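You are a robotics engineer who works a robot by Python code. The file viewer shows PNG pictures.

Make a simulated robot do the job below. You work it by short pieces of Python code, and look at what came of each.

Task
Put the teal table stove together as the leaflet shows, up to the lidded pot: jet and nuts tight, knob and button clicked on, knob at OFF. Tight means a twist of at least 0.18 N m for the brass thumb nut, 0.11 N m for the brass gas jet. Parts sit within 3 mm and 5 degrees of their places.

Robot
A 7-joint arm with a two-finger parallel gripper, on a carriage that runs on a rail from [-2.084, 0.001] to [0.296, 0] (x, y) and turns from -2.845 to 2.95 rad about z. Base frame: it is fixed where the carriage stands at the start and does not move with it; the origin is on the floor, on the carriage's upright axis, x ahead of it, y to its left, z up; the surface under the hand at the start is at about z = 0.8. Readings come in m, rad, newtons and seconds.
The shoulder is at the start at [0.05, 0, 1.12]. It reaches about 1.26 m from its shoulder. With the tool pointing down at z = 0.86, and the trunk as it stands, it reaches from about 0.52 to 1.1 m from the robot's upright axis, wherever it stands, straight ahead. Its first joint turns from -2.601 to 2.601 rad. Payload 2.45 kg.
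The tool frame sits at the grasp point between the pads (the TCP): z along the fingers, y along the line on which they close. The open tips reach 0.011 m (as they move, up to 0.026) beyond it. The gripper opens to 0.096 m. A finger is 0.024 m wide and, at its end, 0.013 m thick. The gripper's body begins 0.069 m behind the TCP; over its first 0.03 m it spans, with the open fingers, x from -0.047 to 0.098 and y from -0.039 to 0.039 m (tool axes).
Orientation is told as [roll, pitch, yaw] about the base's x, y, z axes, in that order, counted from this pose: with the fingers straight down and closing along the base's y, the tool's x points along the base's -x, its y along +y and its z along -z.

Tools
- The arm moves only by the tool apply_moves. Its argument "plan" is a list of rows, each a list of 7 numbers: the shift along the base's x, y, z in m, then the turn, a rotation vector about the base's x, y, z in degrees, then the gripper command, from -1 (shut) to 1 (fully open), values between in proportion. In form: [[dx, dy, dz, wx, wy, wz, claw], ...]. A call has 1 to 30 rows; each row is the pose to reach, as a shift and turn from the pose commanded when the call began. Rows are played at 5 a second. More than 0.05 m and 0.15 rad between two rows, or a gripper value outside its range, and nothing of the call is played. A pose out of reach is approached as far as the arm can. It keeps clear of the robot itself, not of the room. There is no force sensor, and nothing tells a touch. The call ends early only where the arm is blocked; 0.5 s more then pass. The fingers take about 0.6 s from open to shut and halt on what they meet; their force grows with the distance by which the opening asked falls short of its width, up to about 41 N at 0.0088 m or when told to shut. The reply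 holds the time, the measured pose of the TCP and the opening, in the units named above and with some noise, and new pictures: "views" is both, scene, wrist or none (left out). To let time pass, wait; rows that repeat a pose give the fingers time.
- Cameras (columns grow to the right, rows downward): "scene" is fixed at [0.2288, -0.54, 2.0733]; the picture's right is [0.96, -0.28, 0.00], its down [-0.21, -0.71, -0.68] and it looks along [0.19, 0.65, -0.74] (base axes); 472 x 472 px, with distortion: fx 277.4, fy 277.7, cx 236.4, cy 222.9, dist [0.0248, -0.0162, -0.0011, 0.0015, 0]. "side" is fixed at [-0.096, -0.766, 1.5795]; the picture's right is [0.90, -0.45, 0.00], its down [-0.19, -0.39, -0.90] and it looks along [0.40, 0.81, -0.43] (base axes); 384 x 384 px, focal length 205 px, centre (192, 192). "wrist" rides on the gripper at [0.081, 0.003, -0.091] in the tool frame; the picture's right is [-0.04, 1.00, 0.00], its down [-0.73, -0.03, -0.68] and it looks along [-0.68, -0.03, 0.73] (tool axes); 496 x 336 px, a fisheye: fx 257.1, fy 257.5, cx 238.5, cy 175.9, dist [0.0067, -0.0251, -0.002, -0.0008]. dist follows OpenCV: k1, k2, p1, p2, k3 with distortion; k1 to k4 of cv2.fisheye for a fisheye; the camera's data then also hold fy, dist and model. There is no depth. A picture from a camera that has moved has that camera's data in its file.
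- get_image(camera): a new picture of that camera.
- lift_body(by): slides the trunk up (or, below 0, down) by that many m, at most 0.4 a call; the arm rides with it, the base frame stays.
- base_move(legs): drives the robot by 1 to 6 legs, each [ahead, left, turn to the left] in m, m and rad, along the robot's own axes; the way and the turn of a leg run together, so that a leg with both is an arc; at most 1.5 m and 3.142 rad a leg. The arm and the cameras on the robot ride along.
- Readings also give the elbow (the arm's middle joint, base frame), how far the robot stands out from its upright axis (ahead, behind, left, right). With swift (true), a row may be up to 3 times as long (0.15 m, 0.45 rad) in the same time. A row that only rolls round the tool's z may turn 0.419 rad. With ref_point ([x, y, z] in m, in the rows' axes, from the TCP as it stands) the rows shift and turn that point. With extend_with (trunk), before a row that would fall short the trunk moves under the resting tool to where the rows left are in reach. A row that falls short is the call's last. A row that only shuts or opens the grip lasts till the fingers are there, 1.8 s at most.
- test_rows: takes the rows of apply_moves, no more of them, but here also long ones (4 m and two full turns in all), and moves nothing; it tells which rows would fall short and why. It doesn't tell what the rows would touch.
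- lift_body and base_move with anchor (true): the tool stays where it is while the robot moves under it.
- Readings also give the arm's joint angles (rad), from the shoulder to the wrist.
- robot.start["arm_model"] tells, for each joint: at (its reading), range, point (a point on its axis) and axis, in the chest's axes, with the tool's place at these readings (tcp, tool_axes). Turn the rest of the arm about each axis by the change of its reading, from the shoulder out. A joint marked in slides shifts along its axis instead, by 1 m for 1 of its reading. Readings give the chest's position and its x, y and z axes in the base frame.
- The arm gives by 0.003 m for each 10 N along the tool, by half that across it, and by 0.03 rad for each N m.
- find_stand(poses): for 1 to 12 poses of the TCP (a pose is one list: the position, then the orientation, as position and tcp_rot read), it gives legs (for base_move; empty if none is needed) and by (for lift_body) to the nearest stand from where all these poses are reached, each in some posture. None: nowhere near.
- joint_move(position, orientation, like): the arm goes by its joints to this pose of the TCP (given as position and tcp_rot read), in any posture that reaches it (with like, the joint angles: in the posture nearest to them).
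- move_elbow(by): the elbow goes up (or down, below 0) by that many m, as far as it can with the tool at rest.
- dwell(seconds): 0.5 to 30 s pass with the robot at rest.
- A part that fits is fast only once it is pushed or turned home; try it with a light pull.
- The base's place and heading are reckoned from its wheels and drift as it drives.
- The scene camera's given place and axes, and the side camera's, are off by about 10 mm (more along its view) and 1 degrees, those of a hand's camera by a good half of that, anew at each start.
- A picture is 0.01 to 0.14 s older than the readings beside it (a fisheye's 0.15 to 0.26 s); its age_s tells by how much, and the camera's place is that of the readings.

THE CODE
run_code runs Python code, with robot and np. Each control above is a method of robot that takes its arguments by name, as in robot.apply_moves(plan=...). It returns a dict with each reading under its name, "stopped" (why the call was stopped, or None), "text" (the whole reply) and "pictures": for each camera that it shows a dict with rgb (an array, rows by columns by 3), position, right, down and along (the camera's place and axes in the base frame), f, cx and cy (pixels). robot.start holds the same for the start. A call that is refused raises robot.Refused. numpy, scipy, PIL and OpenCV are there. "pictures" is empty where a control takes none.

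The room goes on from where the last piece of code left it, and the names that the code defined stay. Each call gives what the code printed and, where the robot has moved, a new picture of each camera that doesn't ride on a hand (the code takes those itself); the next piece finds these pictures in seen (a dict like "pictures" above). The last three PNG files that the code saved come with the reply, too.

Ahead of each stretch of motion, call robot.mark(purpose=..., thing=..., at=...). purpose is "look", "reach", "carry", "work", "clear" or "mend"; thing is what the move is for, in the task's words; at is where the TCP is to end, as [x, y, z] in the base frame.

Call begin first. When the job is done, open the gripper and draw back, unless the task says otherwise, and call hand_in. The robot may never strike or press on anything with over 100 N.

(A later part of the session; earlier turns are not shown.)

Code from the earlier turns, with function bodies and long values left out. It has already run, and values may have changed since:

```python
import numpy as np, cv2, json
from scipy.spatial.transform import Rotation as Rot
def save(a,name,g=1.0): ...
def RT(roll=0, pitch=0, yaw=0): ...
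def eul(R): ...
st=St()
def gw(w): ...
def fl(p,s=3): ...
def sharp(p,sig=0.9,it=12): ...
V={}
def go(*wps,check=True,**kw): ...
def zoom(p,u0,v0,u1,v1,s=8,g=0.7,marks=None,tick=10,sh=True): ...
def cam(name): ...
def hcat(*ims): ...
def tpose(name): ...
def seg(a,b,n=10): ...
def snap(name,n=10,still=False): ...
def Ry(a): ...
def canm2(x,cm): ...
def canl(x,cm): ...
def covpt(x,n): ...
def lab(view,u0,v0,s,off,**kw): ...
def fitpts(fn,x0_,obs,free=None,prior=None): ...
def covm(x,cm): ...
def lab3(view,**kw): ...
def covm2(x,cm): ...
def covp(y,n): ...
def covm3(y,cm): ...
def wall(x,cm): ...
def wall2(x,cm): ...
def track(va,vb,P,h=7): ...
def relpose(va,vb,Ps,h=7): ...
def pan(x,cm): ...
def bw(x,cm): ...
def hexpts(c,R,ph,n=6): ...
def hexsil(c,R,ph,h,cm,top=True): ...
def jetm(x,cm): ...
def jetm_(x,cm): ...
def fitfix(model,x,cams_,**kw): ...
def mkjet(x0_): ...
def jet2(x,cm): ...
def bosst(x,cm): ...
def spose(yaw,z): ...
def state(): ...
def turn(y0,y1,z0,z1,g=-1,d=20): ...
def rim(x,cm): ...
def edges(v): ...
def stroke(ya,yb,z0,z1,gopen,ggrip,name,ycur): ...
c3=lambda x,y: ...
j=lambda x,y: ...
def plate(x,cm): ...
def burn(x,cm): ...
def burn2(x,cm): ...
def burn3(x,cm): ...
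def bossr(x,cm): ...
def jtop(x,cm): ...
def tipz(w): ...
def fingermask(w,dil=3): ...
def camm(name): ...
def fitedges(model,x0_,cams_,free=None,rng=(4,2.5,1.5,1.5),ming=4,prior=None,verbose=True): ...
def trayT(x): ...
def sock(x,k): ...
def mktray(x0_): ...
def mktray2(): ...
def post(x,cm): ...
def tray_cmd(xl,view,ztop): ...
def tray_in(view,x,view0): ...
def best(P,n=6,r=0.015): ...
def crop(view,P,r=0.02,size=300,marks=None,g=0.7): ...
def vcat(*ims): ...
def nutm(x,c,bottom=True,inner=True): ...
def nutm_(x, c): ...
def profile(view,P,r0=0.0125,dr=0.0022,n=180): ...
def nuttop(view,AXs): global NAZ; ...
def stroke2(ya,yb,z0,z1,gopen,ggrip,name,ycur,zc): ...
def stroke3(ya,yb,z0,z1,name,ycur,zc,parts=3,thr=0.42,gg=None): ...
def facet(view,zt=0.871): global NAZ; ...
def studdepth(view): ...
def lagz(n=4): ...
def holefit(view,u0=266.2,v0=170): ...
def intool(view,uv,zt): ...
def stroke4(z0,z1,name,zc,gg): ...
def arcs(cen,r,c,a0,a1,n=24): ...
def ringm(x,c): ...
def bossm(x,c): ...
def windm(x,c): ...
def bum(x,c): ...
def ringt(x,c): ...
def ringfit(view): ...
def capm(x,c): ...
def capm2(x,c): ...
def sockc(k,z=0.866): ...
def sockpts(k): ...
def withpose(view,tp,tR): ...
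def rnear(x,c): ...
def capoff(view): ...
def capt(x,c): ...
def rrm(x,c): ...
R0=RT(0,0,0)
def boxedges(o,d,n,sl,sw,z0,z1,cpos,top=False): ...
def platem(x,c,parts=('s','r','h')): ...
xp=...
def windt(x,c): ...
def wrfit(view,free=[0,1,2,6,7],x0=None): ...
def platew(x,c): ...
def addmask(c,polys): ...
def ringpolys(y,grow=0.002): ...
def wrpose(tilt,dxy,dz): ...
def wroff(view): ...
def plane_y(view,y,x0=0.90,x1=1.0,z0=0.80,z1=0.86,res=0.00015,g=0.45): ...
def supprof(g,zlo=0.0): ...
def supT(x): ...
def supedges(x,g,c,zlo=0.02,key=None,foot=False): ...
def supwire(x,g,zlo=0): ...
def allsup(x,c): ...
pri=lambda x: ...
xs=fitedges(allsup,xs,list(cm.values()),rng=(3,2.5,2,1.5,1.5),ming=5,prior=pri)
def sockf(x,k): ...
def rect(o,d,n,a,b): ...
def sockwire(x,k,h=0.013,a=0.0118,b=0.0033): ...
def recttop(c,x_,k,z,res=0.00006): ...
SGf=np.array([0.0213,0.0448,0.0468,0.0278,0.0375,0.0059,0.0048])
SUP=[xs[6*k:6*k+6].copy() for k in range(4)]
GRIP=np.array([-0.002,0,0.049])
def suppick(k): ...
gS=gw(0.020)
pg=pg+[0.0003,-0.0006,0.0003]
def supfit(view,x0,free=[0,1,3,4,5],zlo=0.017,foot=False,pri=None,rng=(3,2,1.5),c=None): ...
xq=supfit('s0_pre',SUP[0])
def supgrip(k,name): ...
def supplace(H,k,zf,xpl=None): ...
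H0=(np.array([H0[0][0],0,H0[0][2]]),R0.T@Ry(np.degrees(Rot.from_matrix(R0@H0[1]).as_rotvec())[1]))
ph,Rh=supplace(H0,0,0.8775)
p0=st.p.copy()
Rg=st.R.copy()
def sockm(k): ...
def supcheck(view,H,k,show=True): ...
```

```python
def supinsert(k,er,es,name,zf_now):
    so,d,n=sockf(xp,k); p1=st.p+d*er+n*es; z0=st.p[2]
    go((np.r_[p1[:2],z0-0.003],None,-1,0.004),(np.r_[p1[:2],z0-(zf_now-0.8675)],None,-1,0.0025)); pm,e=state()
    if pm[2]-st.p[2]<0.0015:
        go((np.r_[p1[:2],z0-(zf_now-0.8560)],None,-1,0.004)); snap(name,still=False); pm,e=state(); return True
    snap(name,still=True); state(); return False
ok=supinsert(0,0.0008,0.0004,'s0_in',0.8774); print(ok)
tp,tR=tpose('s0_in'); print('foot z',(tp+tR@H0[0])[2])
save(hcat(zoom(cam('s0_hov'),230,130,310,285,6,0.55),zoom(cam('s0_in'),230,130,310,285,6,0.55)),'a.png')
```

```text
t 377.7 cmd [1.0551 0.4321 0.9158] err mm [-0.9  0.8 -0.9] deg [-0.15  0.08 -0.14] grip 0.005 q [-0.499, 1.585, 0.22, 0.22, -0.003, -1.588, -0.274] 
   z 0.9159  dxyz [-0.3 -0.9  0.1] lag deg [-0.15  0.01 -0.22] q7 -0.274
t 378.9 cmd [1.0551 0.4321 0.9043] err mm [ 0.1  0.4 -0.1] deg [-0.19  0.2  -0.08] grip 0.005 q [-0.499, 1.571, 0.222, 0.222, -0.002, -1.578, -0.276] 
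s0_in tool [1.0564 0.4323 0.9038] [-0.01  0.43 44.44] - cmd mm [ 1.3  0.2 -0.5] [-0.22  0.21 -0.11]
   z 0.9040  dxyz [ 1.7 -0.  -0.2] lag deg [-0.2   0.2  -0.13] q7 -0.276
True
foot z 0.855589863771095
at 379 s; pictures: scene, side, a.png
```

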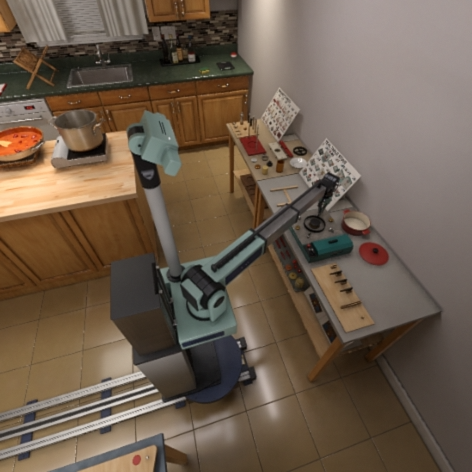

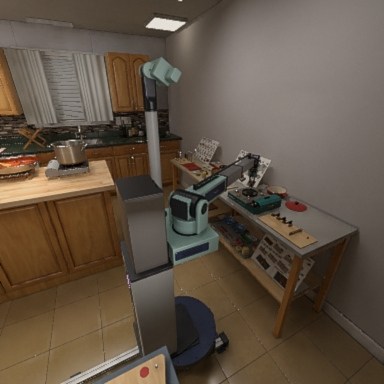

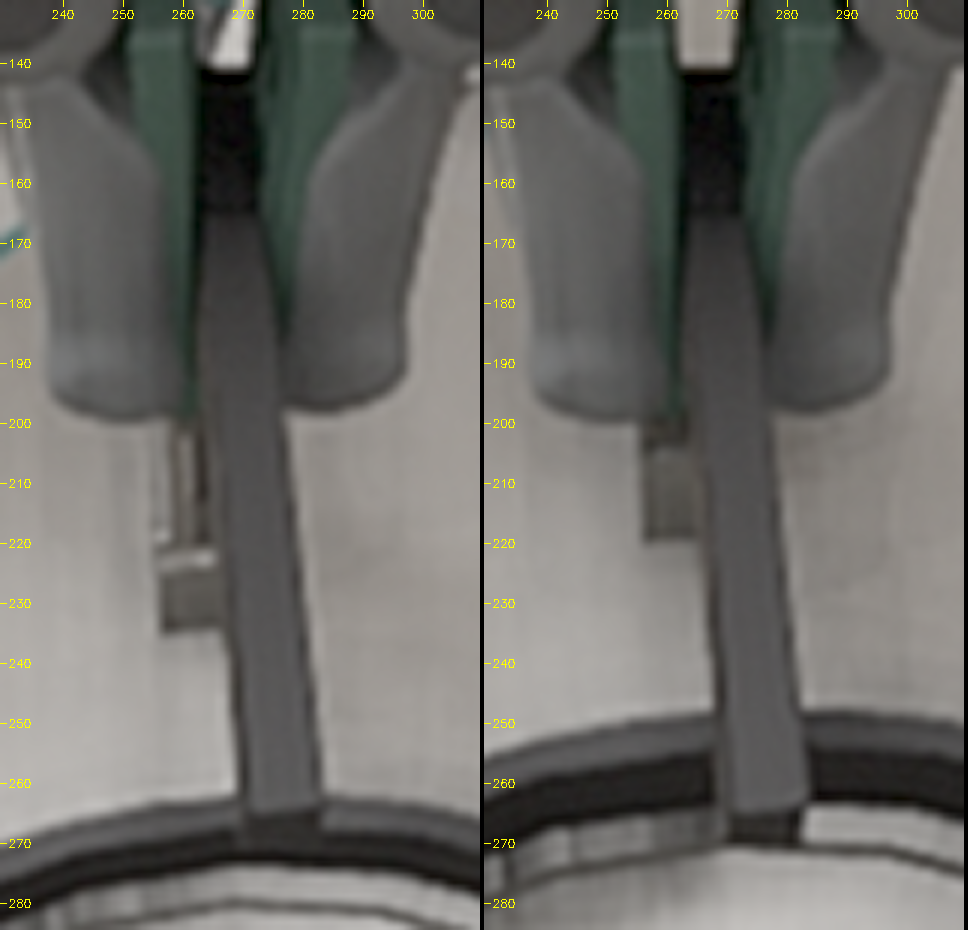

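```python
def suprelease(name):
    robot.mark(purpose='clear',thing='pot support',at=[float(st.p[0]),float(st.p[1]),0.94])
    go((None,None,gw(0.016)))
    go((st.p+[0,0,0.034],None,gw(0.018),0.02)); snap(name)
def supreach(k,name,via):
    pg,Rg=suppick(k); pg=pg+[0.0006,-0.0008,0.0007]
    robot.mark(purpose='reach',thing='pot support',at=list(map(float,pg)))
    go(*via,([pg[0]+0.001,pg[1]+0.006,0.915],Rg,gS),([pg[0],pg[1],0.885],Rg,gS,0.03),(pg,Rg,gS,0.012),ang=0.145)
    snap(name,still=True); state(); tp,tR=tpose(name)
    xq=supfit(name,SUP[k]); o,R=supT(xq); e=tR.T@(o+R@GRIP-tp); print('grip point in tool mm',np.round(e*1000,1)); return e
suprelease('s0_done')
e=supreach(1,'s1_pre',[([1.043,0.385,0.946],RT(0,0,36),gS),([0.985,0.13,0.942],RT(0,-1.5,5),gS)])
save(fl(sharp(V['s0_done'])),'a.png',0.6)
save(zoom(cam('s1_pre'),130,60,400,336,3,0.55,tick=50),'b.png')
```

```text
t 379.5 cmd [1.0551 0.4321 0.9043] err mm [ 0.4  0.2 -0.1] deg [-0.19  0.2  -0.08] grip 0.016 q [-0.499, 1.573, 0.222, 0.222, -0.002, -1.578, -0.276] 
t 380.6 cmd [1.0551 0.4321 0.9383] err mm [-0.1  0.4  0.4] deg [-0.2  -0.05 -0.08] grip 0.0181 q [-0.499, 1.609, 0.222, 0.222, -0.002, -1.616, -0.274] 
s0_done tool [1.0559 0.4328 0.9384] [-0.09  0.32 44.43] - cmd mm [0.7 0.7 0.1] [-0.2   0.08 -0.12]
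t 384.5 cmd [0.9682 0.044  0.8557] err mm [-0.7  1.3  0.6] deg [-0.06  0.01  0.08] grip 0.0199 q [-0.063, 1.503, 0.12, 0.12, -0.003, -1.47, 0.066] 
s1_pre tool [0.9686 0.0449 0.856 ] [-0.06 -1.87 -0.11] - cmd mm [0.4 0.9 0.3] [-0.06  0.03  0.09]
   z 0.8564  dxyz [0.4 0.5 0.7] lag deg [-0.05  0.    0.05] q7 0.066
grip point in tool mm [ 0.7 -0.1  1. ]
at 385 s; pictures: scene, side, a.png, b.png
```

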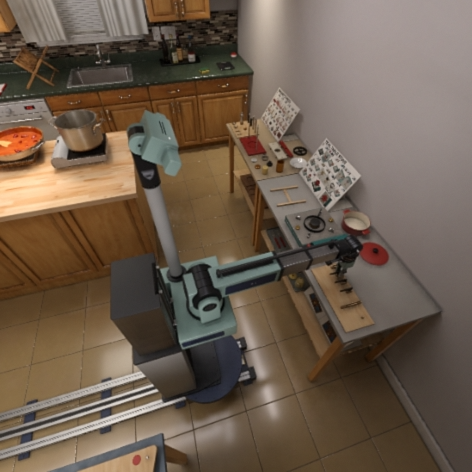

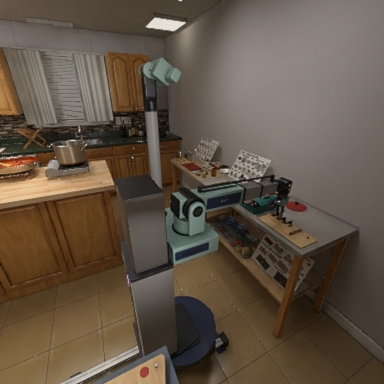

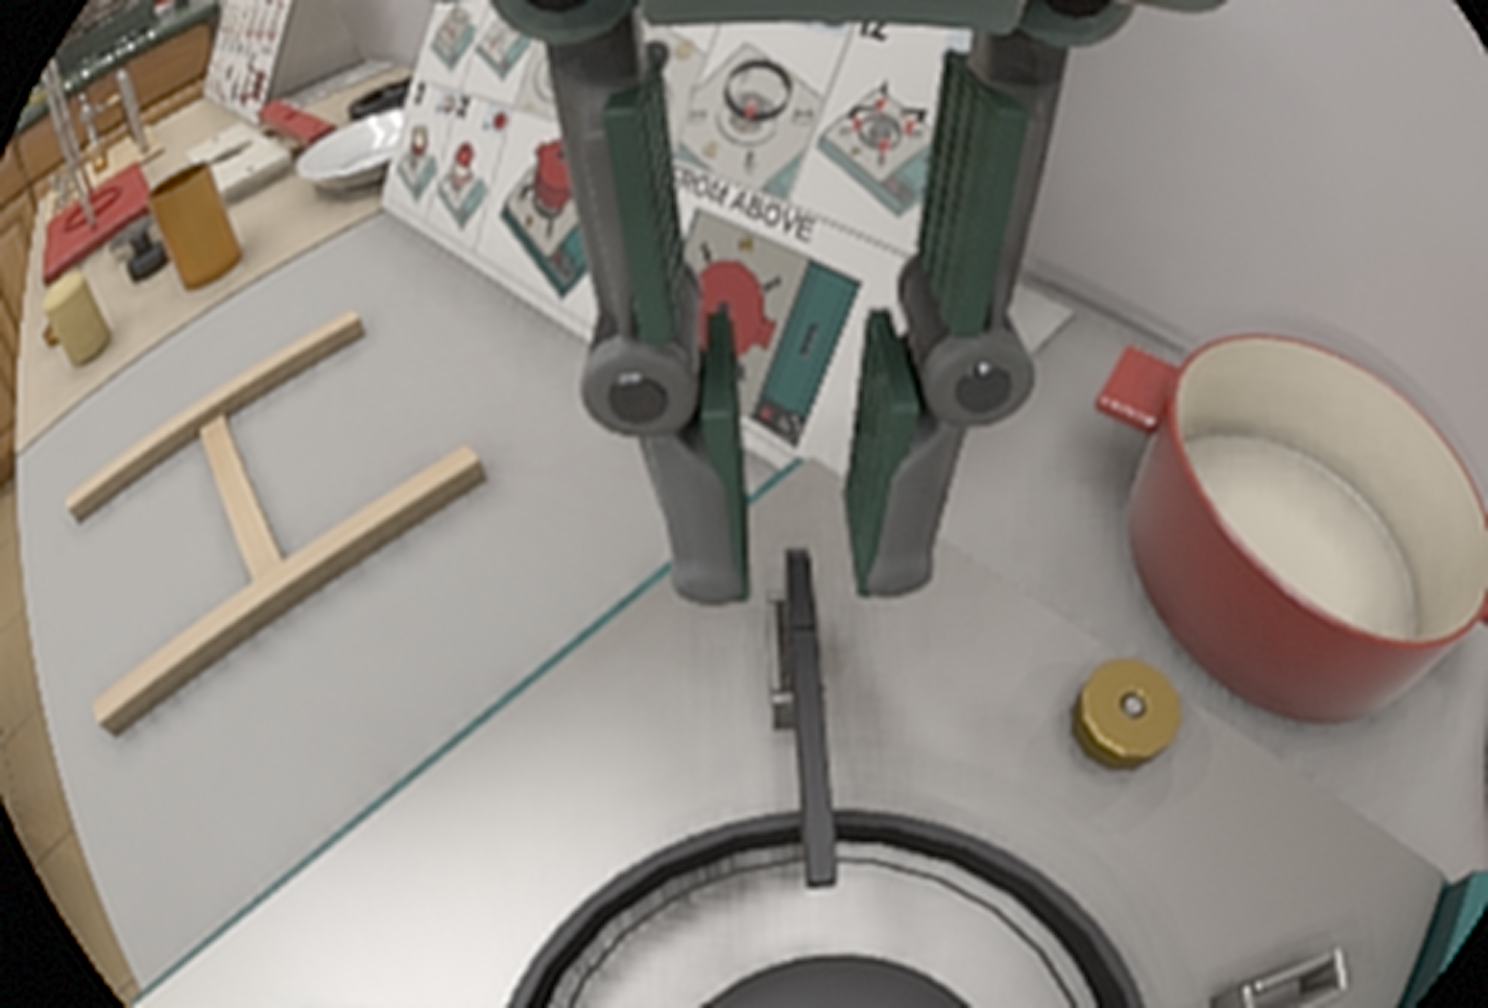

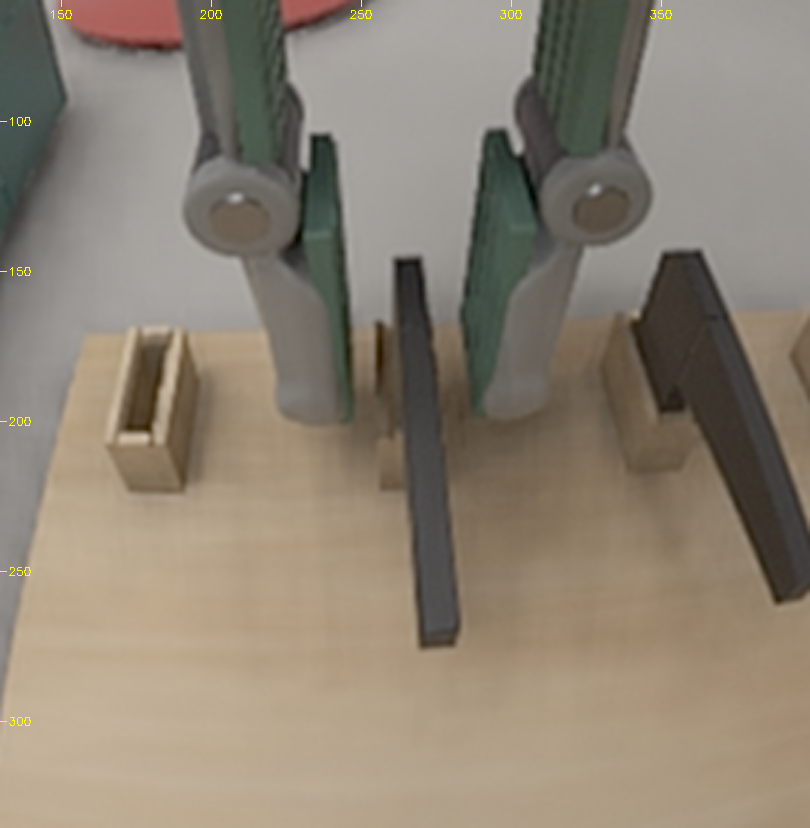

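```python
def cleanH(H): return (np.array([H[0][0],-0.0002,H[0][2]]),R0.T@Ry(np.degrees(Rot.from_matrix(R0@H[1]).as_rotvec())[1]))
H1=cleanH(supgrip(1,'s1_grip'))
ph,Rh=supplace(H1,1,0.8775); ph[:2]+=[-0.0002,-0.0005]; print(ph,eul(Rh))
robot.mark(purpose='carry',thing='pot support',at=[float(ph[0]),float(ph[1]),0.906])
p0=st.p.copy(); Rg=st.R.copy()
go((p0+[-0.0008,0,0.024],Rg,-1,0.012),(p0+[-0.002,0.012,0.07],RT(0,-1.5,14),-1),([0.957,0.125,0.966],RT(0,-1,38),-1),([0.924,0.385,0.968],RT(0,0,112),-1),([ph[0]+0.001,ph[1]-0.004,0.955],RT(0,0,127),-1),(ph+[0,0,0.016],Rh,-1),(ph,Rh,-1,0.008),ang=0.145)
snap('s1_hov',still=True); state()
save(fl(sharp(V['s1_hov'])),'a.png',0.6)
e,e0=supcheck('s1_hov',H1,1)
```

```text
t 385.8 cmd [0.9682 0.044  0.8557] err mm [-0.8  1.4  0.5] deg [-0.06  0.01  0.08] grip 0.0054 q [-0.063, 1.503, 0.12, 0.12, -0.003, -1.47, 0.066] 
s1_grip tool [0.9686 0.0449 0.856 ] [-0.06 -1.87 -0.11] - cmd mm [0.4 0.9 0.3] [-0.06  0.03  0.09]
foot in tool [-1.3 -0.4 50. ] rot vs ideal [-0.02 -0.08 -0.52] w 0.0054
[0.916  0.4331 0.9275] [  0.       0.0788 134.5464]
t 390.8 cmd [0.916  0.4331 0.9275] err mm [-0.5  1.4  0.1] deg [-0.07 -0.15  0.04] grip 0.0054 q [-0.586, 1.602, 0.161, 0.161, -0.003, -1.6, -1.758] 
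s1_hov tool [0.916  0.4347 0.9279] [ -0.05   0.22 134.42] - cmd mm [0.  1.6 0.4] [-0.07 -0.14 -0.12]
   z 0.9279  dxyz [-0.2  0.8  0.3] lag deg [-0.04 -0.14 -0.12] q7 -1.758
slip in hand (radial, side) mm [-0.88  0.27] yaw 0.03
socket seen - expected (radial, side) mm [ 1.35 -0.97]
socket - foot (radial, side) mm [ 0.6  -0.31] by readings [-0.75  0.65] foot z 0.8779
at 391 s; pictures: scene, side, a.png, b.png
```

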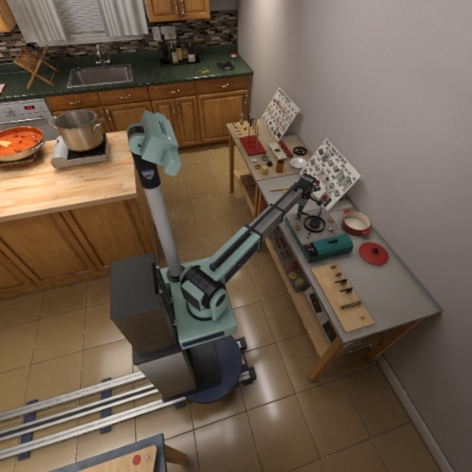

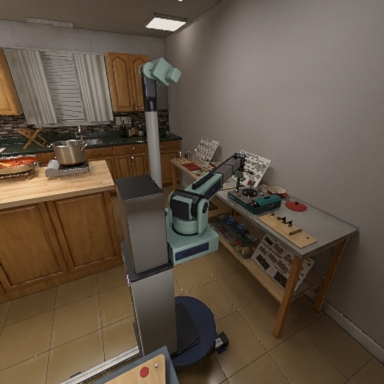

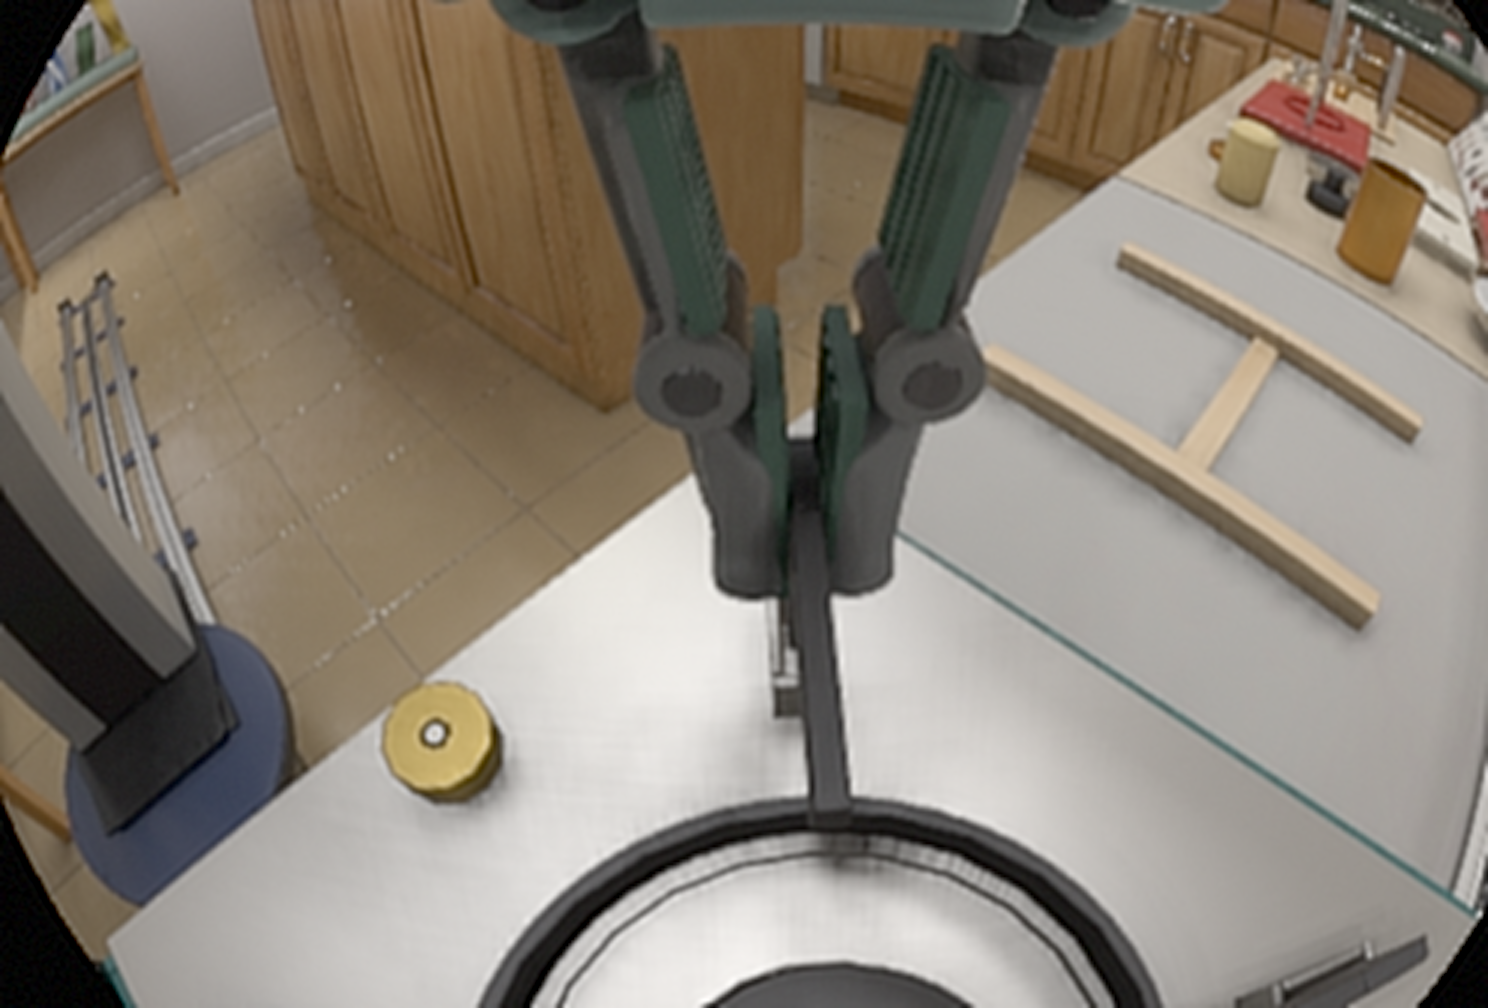

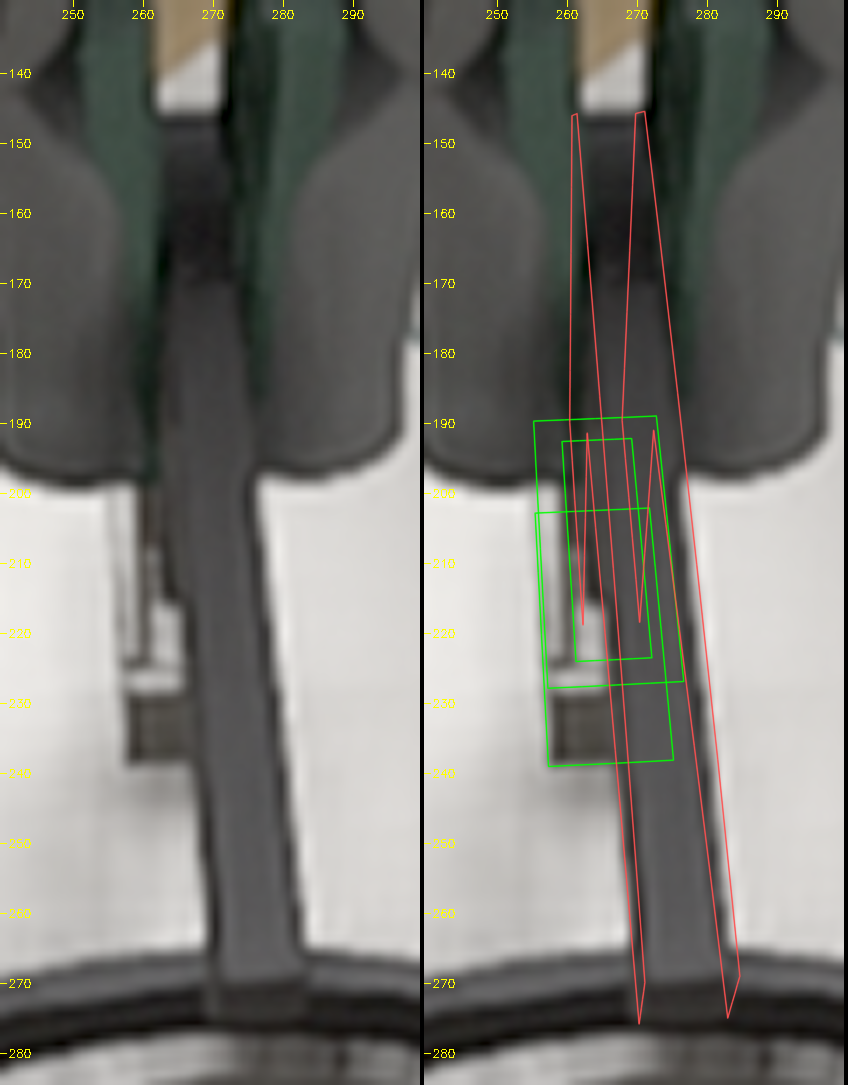

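```python
o,d,n=sockf(xp,0); x0=np.r_[o[:2],0.8565,0,np.radians(-2),xp[3]+np.pi/4]
cA=camm('s1_hov'); 
y=fitedges(lambda x,c:supedges(x,SGf,c,zlo=0.02,key='p0a'),x0,[cA],free=[2,3],rng=(5,4,3,2),ming=3,prior=lambda x:[x[3]/0.01]); print(y[:3],np.degrees(y[3:]))
save(hcat(zoom(cA,395,295,496,336,10,0.6,marks=supwire(x0,SGf,0.016)+[(w,(255,80,80)) for w in sockwire(xp,0,0.016)])),'a.png')
save(hcat(zoom(cam('s1_hov'),252,195,280,242,18,0.5),zoom(cam('s0_hov'),252,195,280,242,18,0.5),zoom(cam('s1_pre'),170,160,205,230,12,0.7)),'b.png')
```

```text
fit [ 1.0571  0.4335  0.8524 -0.021  -0.0349  0.7775] med res px 0.49 n 17
[1.0571 0.4335 0.8524] [-1.2043 -2.     44.5464]
at 391 s; pictures: a.png, b.png
```

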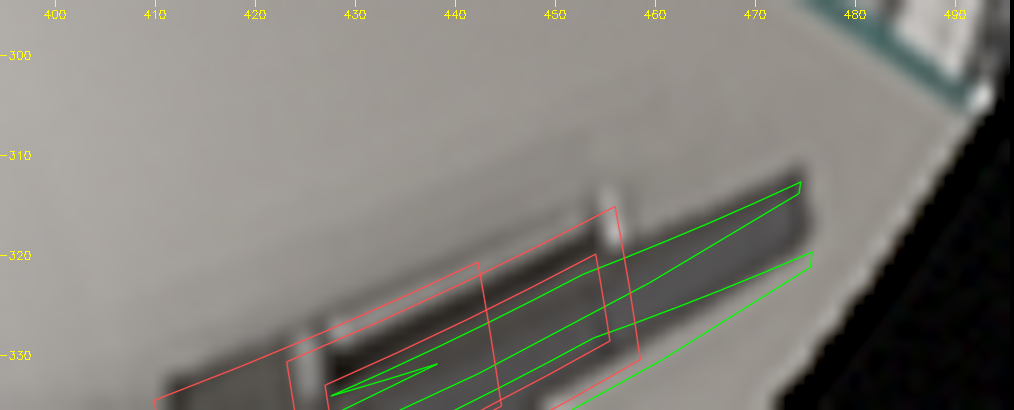

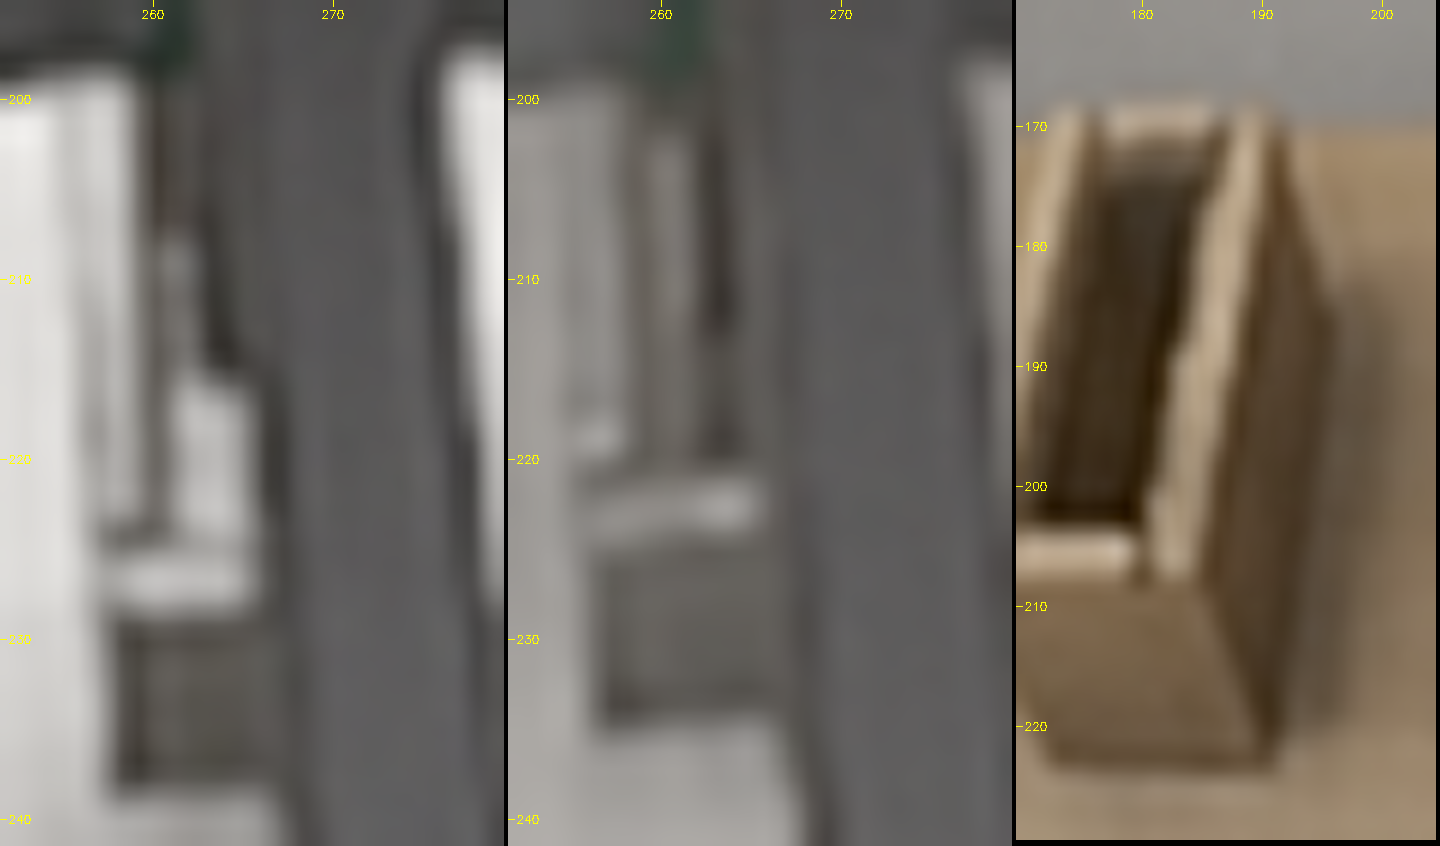

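```python
ok=supinsert(1,0.0002,-0.0003,'s1_in',0.8779); print(ok)
tp,tR=tpose('s1_in'); print('foot z',(tp+tR@H1[0])[2])
save(hcat(zoom(cam('s1_hov'),230,130,310,285,6,0.55),zoom(cam('s1_in'),230,130,310,285,6,0.55)),'a.png')
```

```text
t 392.5 cmd [0.9161 0.4335 0.9171] err mm [-0.2  1.5  0.6] deg [-0.11 -0.11 -0.07] grip 0.0054 q [-0.588, 1.588, 0.161, 0.161, -0.003, -1.588, -1.756] 
   z 0.9174  dxyz [-0.1  0.6  0.3] lag deg [-0.09 -0.07 -0.19] q7 -1.756
t 393.4 cmd [0.9161 0.4335 0.9056] err mm [-0.2  1.2  0.5] deg [-0.07 -0.15 -0.07] grip 0.0054 q [-0.588, 1.574, 0.161, 0.161, -0.003, -1.573, -1.758] 
s1_in tool [0.9163 0.4346 0.9061] [ -0.05   0.21 134.4 ] - cmd mm [0.2 1.1 0.5] [-0.06 -0.13 -0.14]
   z 0.9062  dxyz [0.1 0.6 0.6] lag deg [-0.06 -0.11 -0.11] q7 -1.758
True
foot z 0.856132351677754
at 393 s; pictures: scene, side, a.png
```

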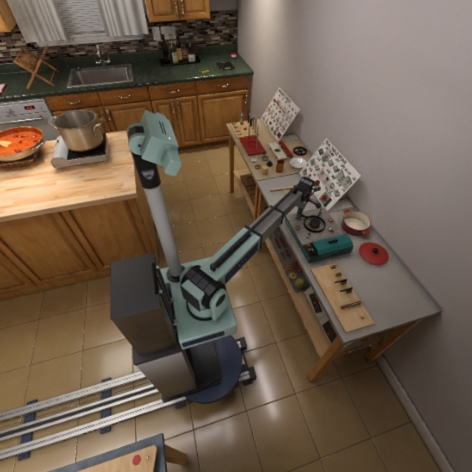

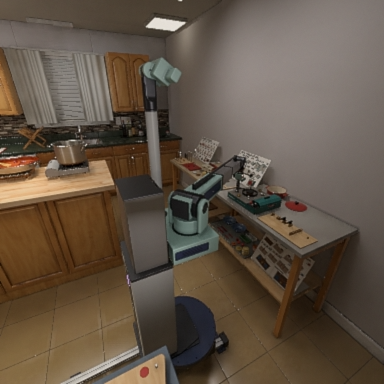

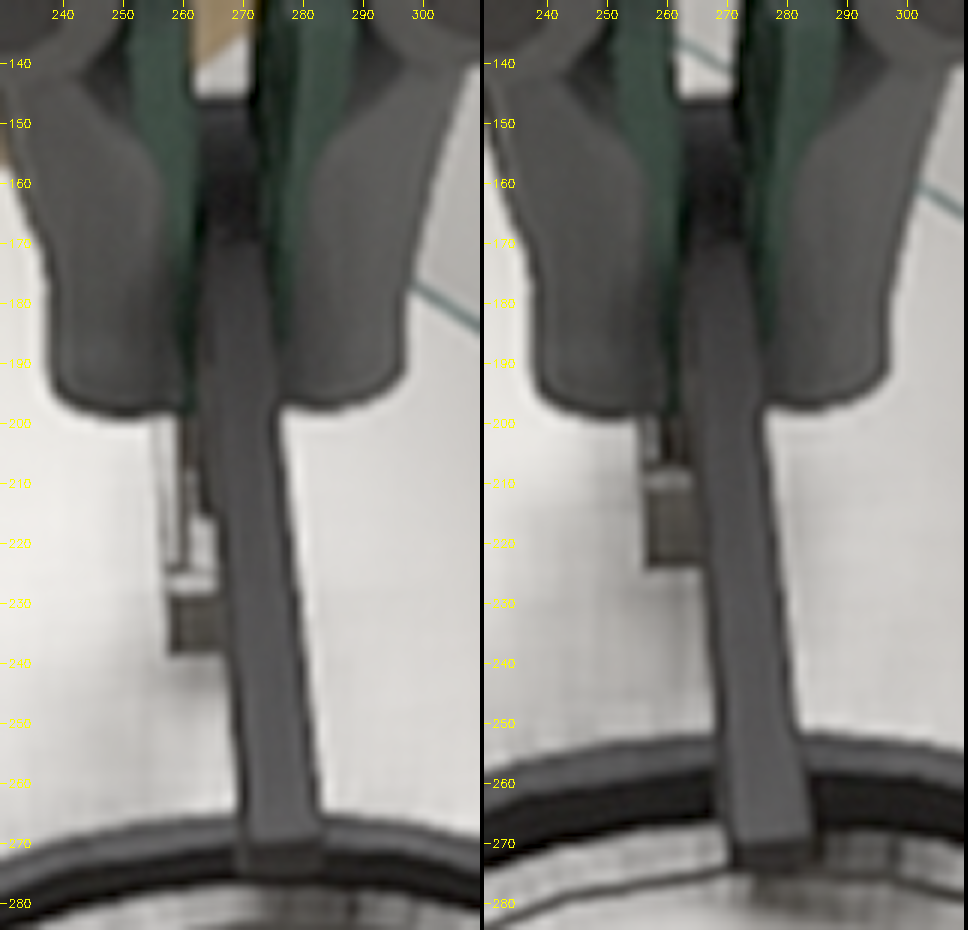

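```python
suprelease('s1_done')
e=supreach(2,'s2_pre',[([0.921,0.395,0.947],RT(0,0,118),gS),([0.958,0.09,0.942],RT(0,-1.5,22),gS)])
save(fl(sharp(V['s1_done'])),'a.png',0.6)
save(zoom(cam('s2_pre'),130,60,400,336,3,0.55,tick=50),'b.png')
```

```text
t 394.2 cmd [0.9161 0.4335 0.9056] err mm [-0.2  1.2  0.3] deg [-0.07 -0.15 -0.07] grip 0.0162 q [-0.588, 1.574, 0.161, 0.161, -0.003, -1.573, -1.758] 
t 395.4 cmd [0.9161 0.4335 0.9396] err mm [0.  2.5 1.1] deg [-0.07 -0.15 -0.07] grip 0.018 q [-0.588, 1.618, 0.161, 0.161, -0.003, -1.614, -1.756] 
s1_done tool [0.9159 0.435  0.9406] [ -0.1    0.26 134.4 ] - cmd mm [-0.2  1.5  1. ] [-0.06 -0.2  -0.15]
t 400.3 cmd [ 0.9681 -0.0058  0.8556] err mm [-1.6 -0.2  0.3] deg [-0.11 -0.05  0.02] grip 0.0199 q [0.009, 1.503, 0.119, 0.119, 0.0, -1.47, -0.005] 
s2_pre tool [ 0.9679 -0.0053  0.8562] [-0.05 -1.88 -0.2 ] - cmd mm [-0.2  0.5  0.6] [-0.05  0.02 -0.  ]
   z 0.8563  dxyz [-0.2 -0.2  0.7] lag deg [-0.03 -0.01 -0.01] q7 -0.005
grip point in tool mm [-0.7 -0.2  1.3]
at 401 s; pictures: scene, side, a.png, b.png
```

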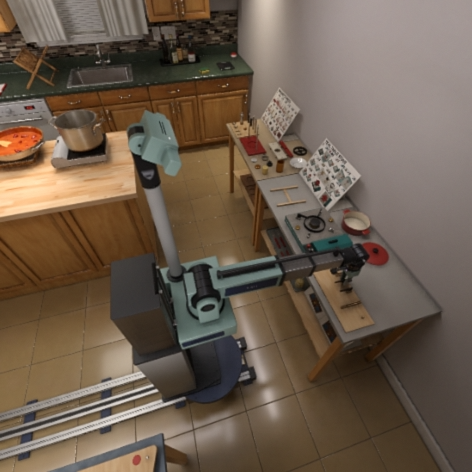

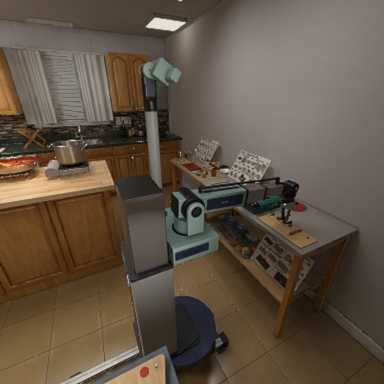

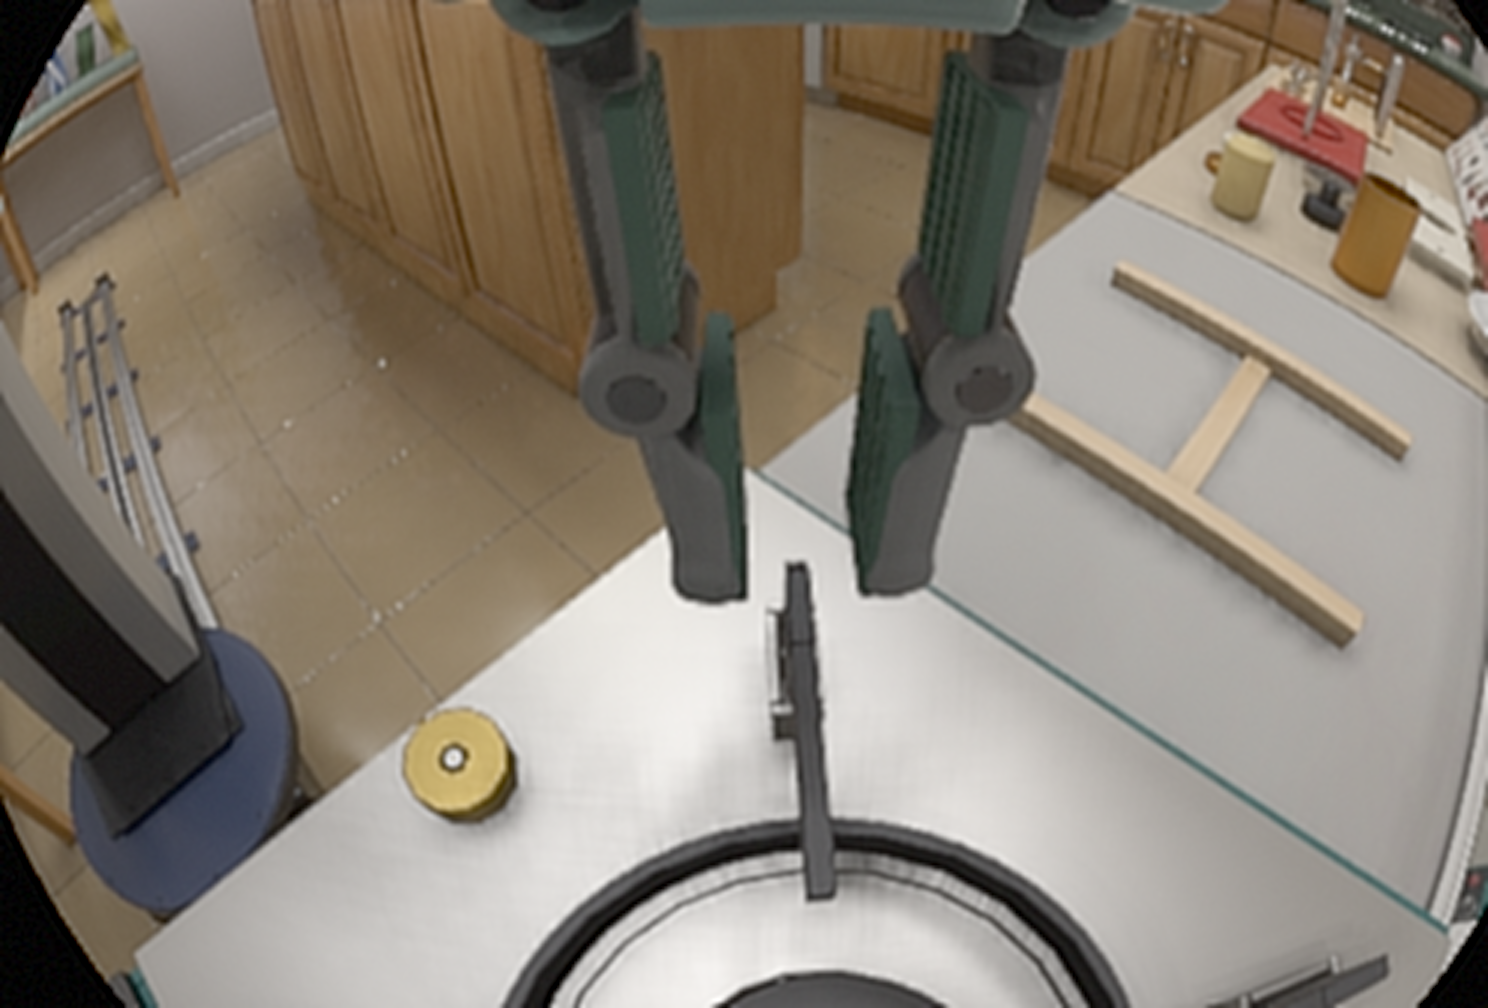

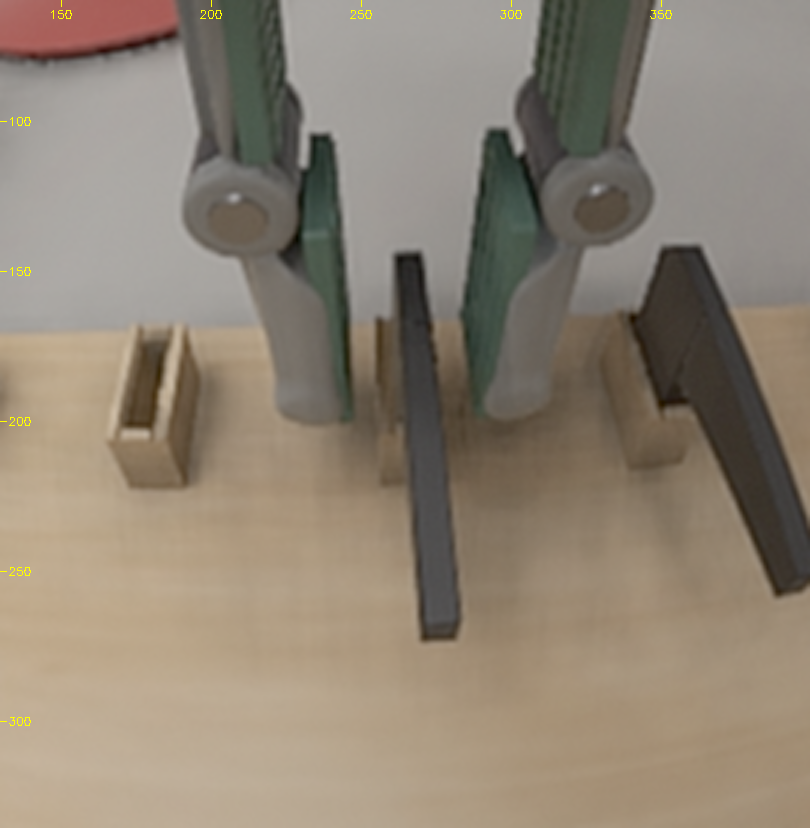

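```python
H2=cleanH(supgrip(2,'s2_grip'))
ph,Rh=supplace(H2,2,0.8775); ph[:2]+=[0.0,-0.0005]; print(ph,eul(Rh))
robot.mark(purpose='carry',thing='pot support',at=[float(ph[0]),float(ph[1]),0.906])
p0=st.p.copy(); Rg=st.R.copy()
go((p0+[-0.0008,0,0.024],Rg,-1,0.012),(p0+[-0.002,0.014,0.068],RT(0,-1.5,-16),-1),([0.953,0.095,0.964],RT(0,-1,-49),-1),([0.924,0.25,0.967],RT(0,0,-107),-1),([ph[0]+0.001,ph[1]-0.004,0.957],RT(0,0,-127.5),-1),(ph+[0,0,0.016],Rh,-1),(ph,Rh,-1,0.008),ang=0.145)
snap('s2_hov',still=True); state()
save(fl(sharp(V['s2_hov'])),'a.png',0.6)
e,e0=supcheck('s2_hov',H2,2)
```

```text
t 401.6 cmd [ 0.9681 -0.0058  0.8556] err mm [-1.7 -0.1  0.2] deg [-0.06  0.07  0.03] grip 0.0053 q [0.009, 1.503, 0.119, 0.119, 0.0, -1.47, -0.005] 
s2_grip tool [ 0.9679 -0.0053  0.8562] [-0.05 -1.84 -0.2 ] - cmd mm [-0.2  0.5  0.6] [-0.05  0.06 -0.01]
foot in tool [-2.3 -0.5 50.3] rot vs ideal [-0.02 -0.1  -0.53] w 0.0053
[0.9161 0.294  0.9278] [   0.        0.1039 -135.4536]
t 406.5 cmd [0.9161 0.294  0.9278] err mm [-2.3  0.6  0.6] deg [0.05 0.03 0.01] grip 0.0053 q [-0.424, 1.606, 0.127, 0.127, 0.002, -1.604, 2.791] 
s2_hov tool [0.9151 0.295  0.9285] [  -0.06    0.12 -135.46] - cmd mm [-1.   0.9  0.6] [ 0.05  0.03 -0.  ]
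   z 0.9287  dxyz [-1.1  0.4  0.8] lag deg [0.07 0.02 0.01] q7 2.789
slip in hand (radial, side) mm [-1.55  0.14] yaw 0.02
socket seen - expected (radial, side) mm [-0.01 -0.23]
socket - foot (radial, side) mm [-0.38  0.83] by readings [-0.38  1.06] foot z 0.8781
at 407 s; pictures: scene, side, a.png, b.png
```

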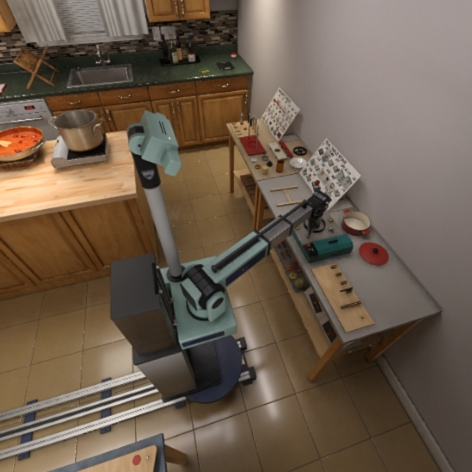

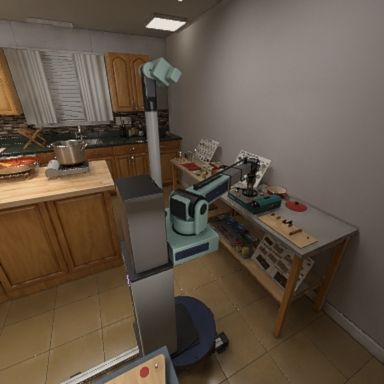

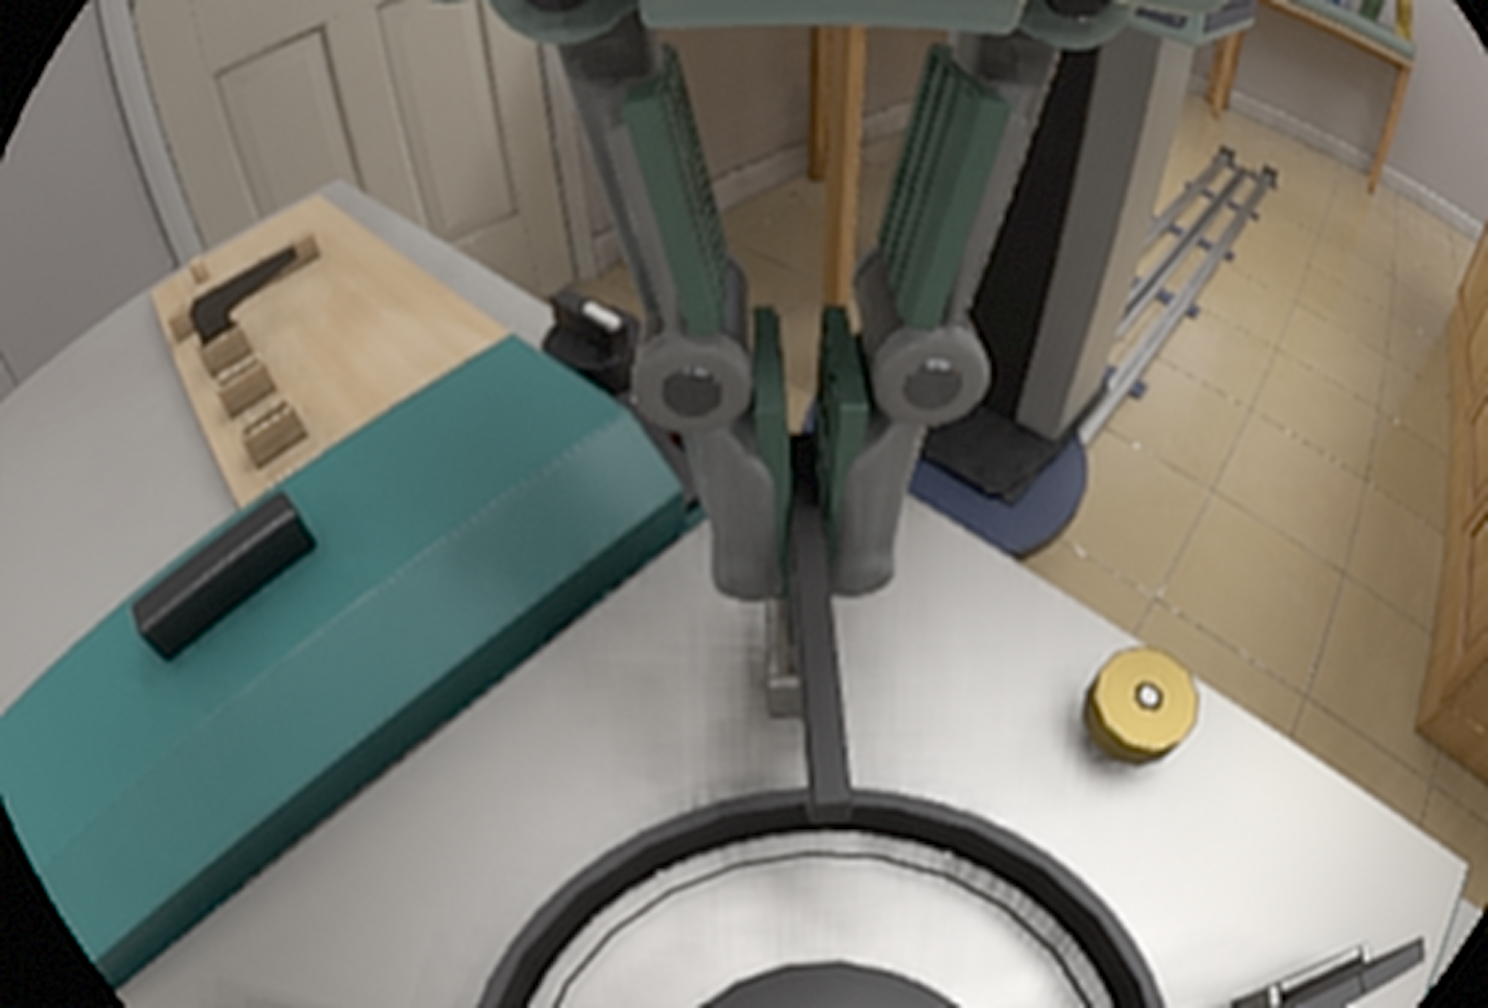

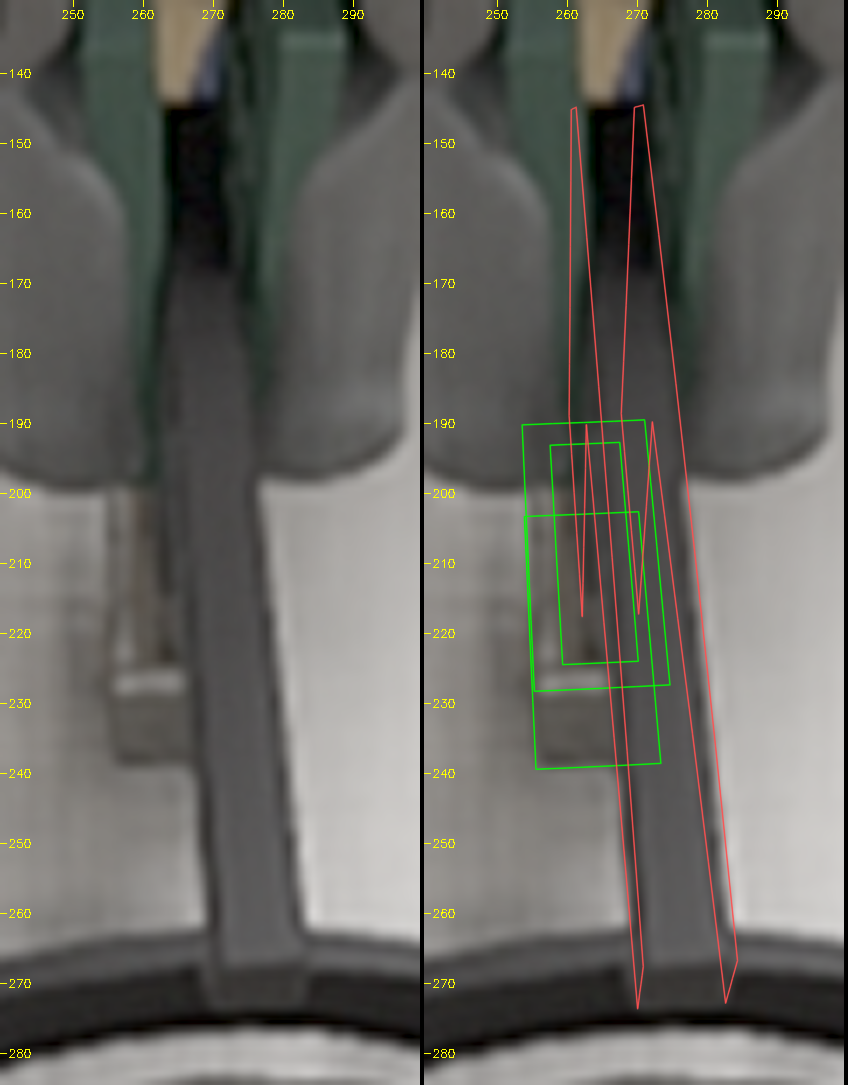

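```python
ok=supinsert(2,-0.0004,0.0008,'s2_in',0.8780); print(ok)
tp,tR=tpose('s2_in'); print('foot z',(tp+tR@H2[0])[2])
save(hcat(zoom(cam('s2_hov'),230,130,310,285,6,0.55),zoom(cam('s2_in'),230,130,310,285,6,0.55)),'a.png')
```

```text
t 408.2 cmd [0.9169 0.2937 0.9173] err mm [-2.3  0.6  0.6] deg [0.05 0.03 0.12] grip 0.0053 q [-0.422, 1.59, 0.127, 0.127, 0.003, -1.59, 2.787] 
   z 0.9176  dxyz [-1.4 -0.1  0.3] lag deg [0.07 0.1  0.01] q7 2.787
t 409.2 cmd [0.9169 0.2937 0.9058] err mm [-0.6  2.6  1.5] deg [0.21 0.19 0.06] grip 0.0053 q [-0.422, 1.574, 0.127, 0.127, 0.005, -1.576, 2.787] 
s2_in tool [0.9159 0.2954 0.9059] [  -0.33    0.08 -135.43] - cmd mm [-1.   1.7  0. ] [0.22 0.25 0.02]
   z 0.9065  dxyz [-1.   0.9  0.7] lag deg [ 0.16  0.26 -0.01] q7 2.787
True
foot z 0.8555390041146744
at 409 s; pictures: scene, side, a.png
```

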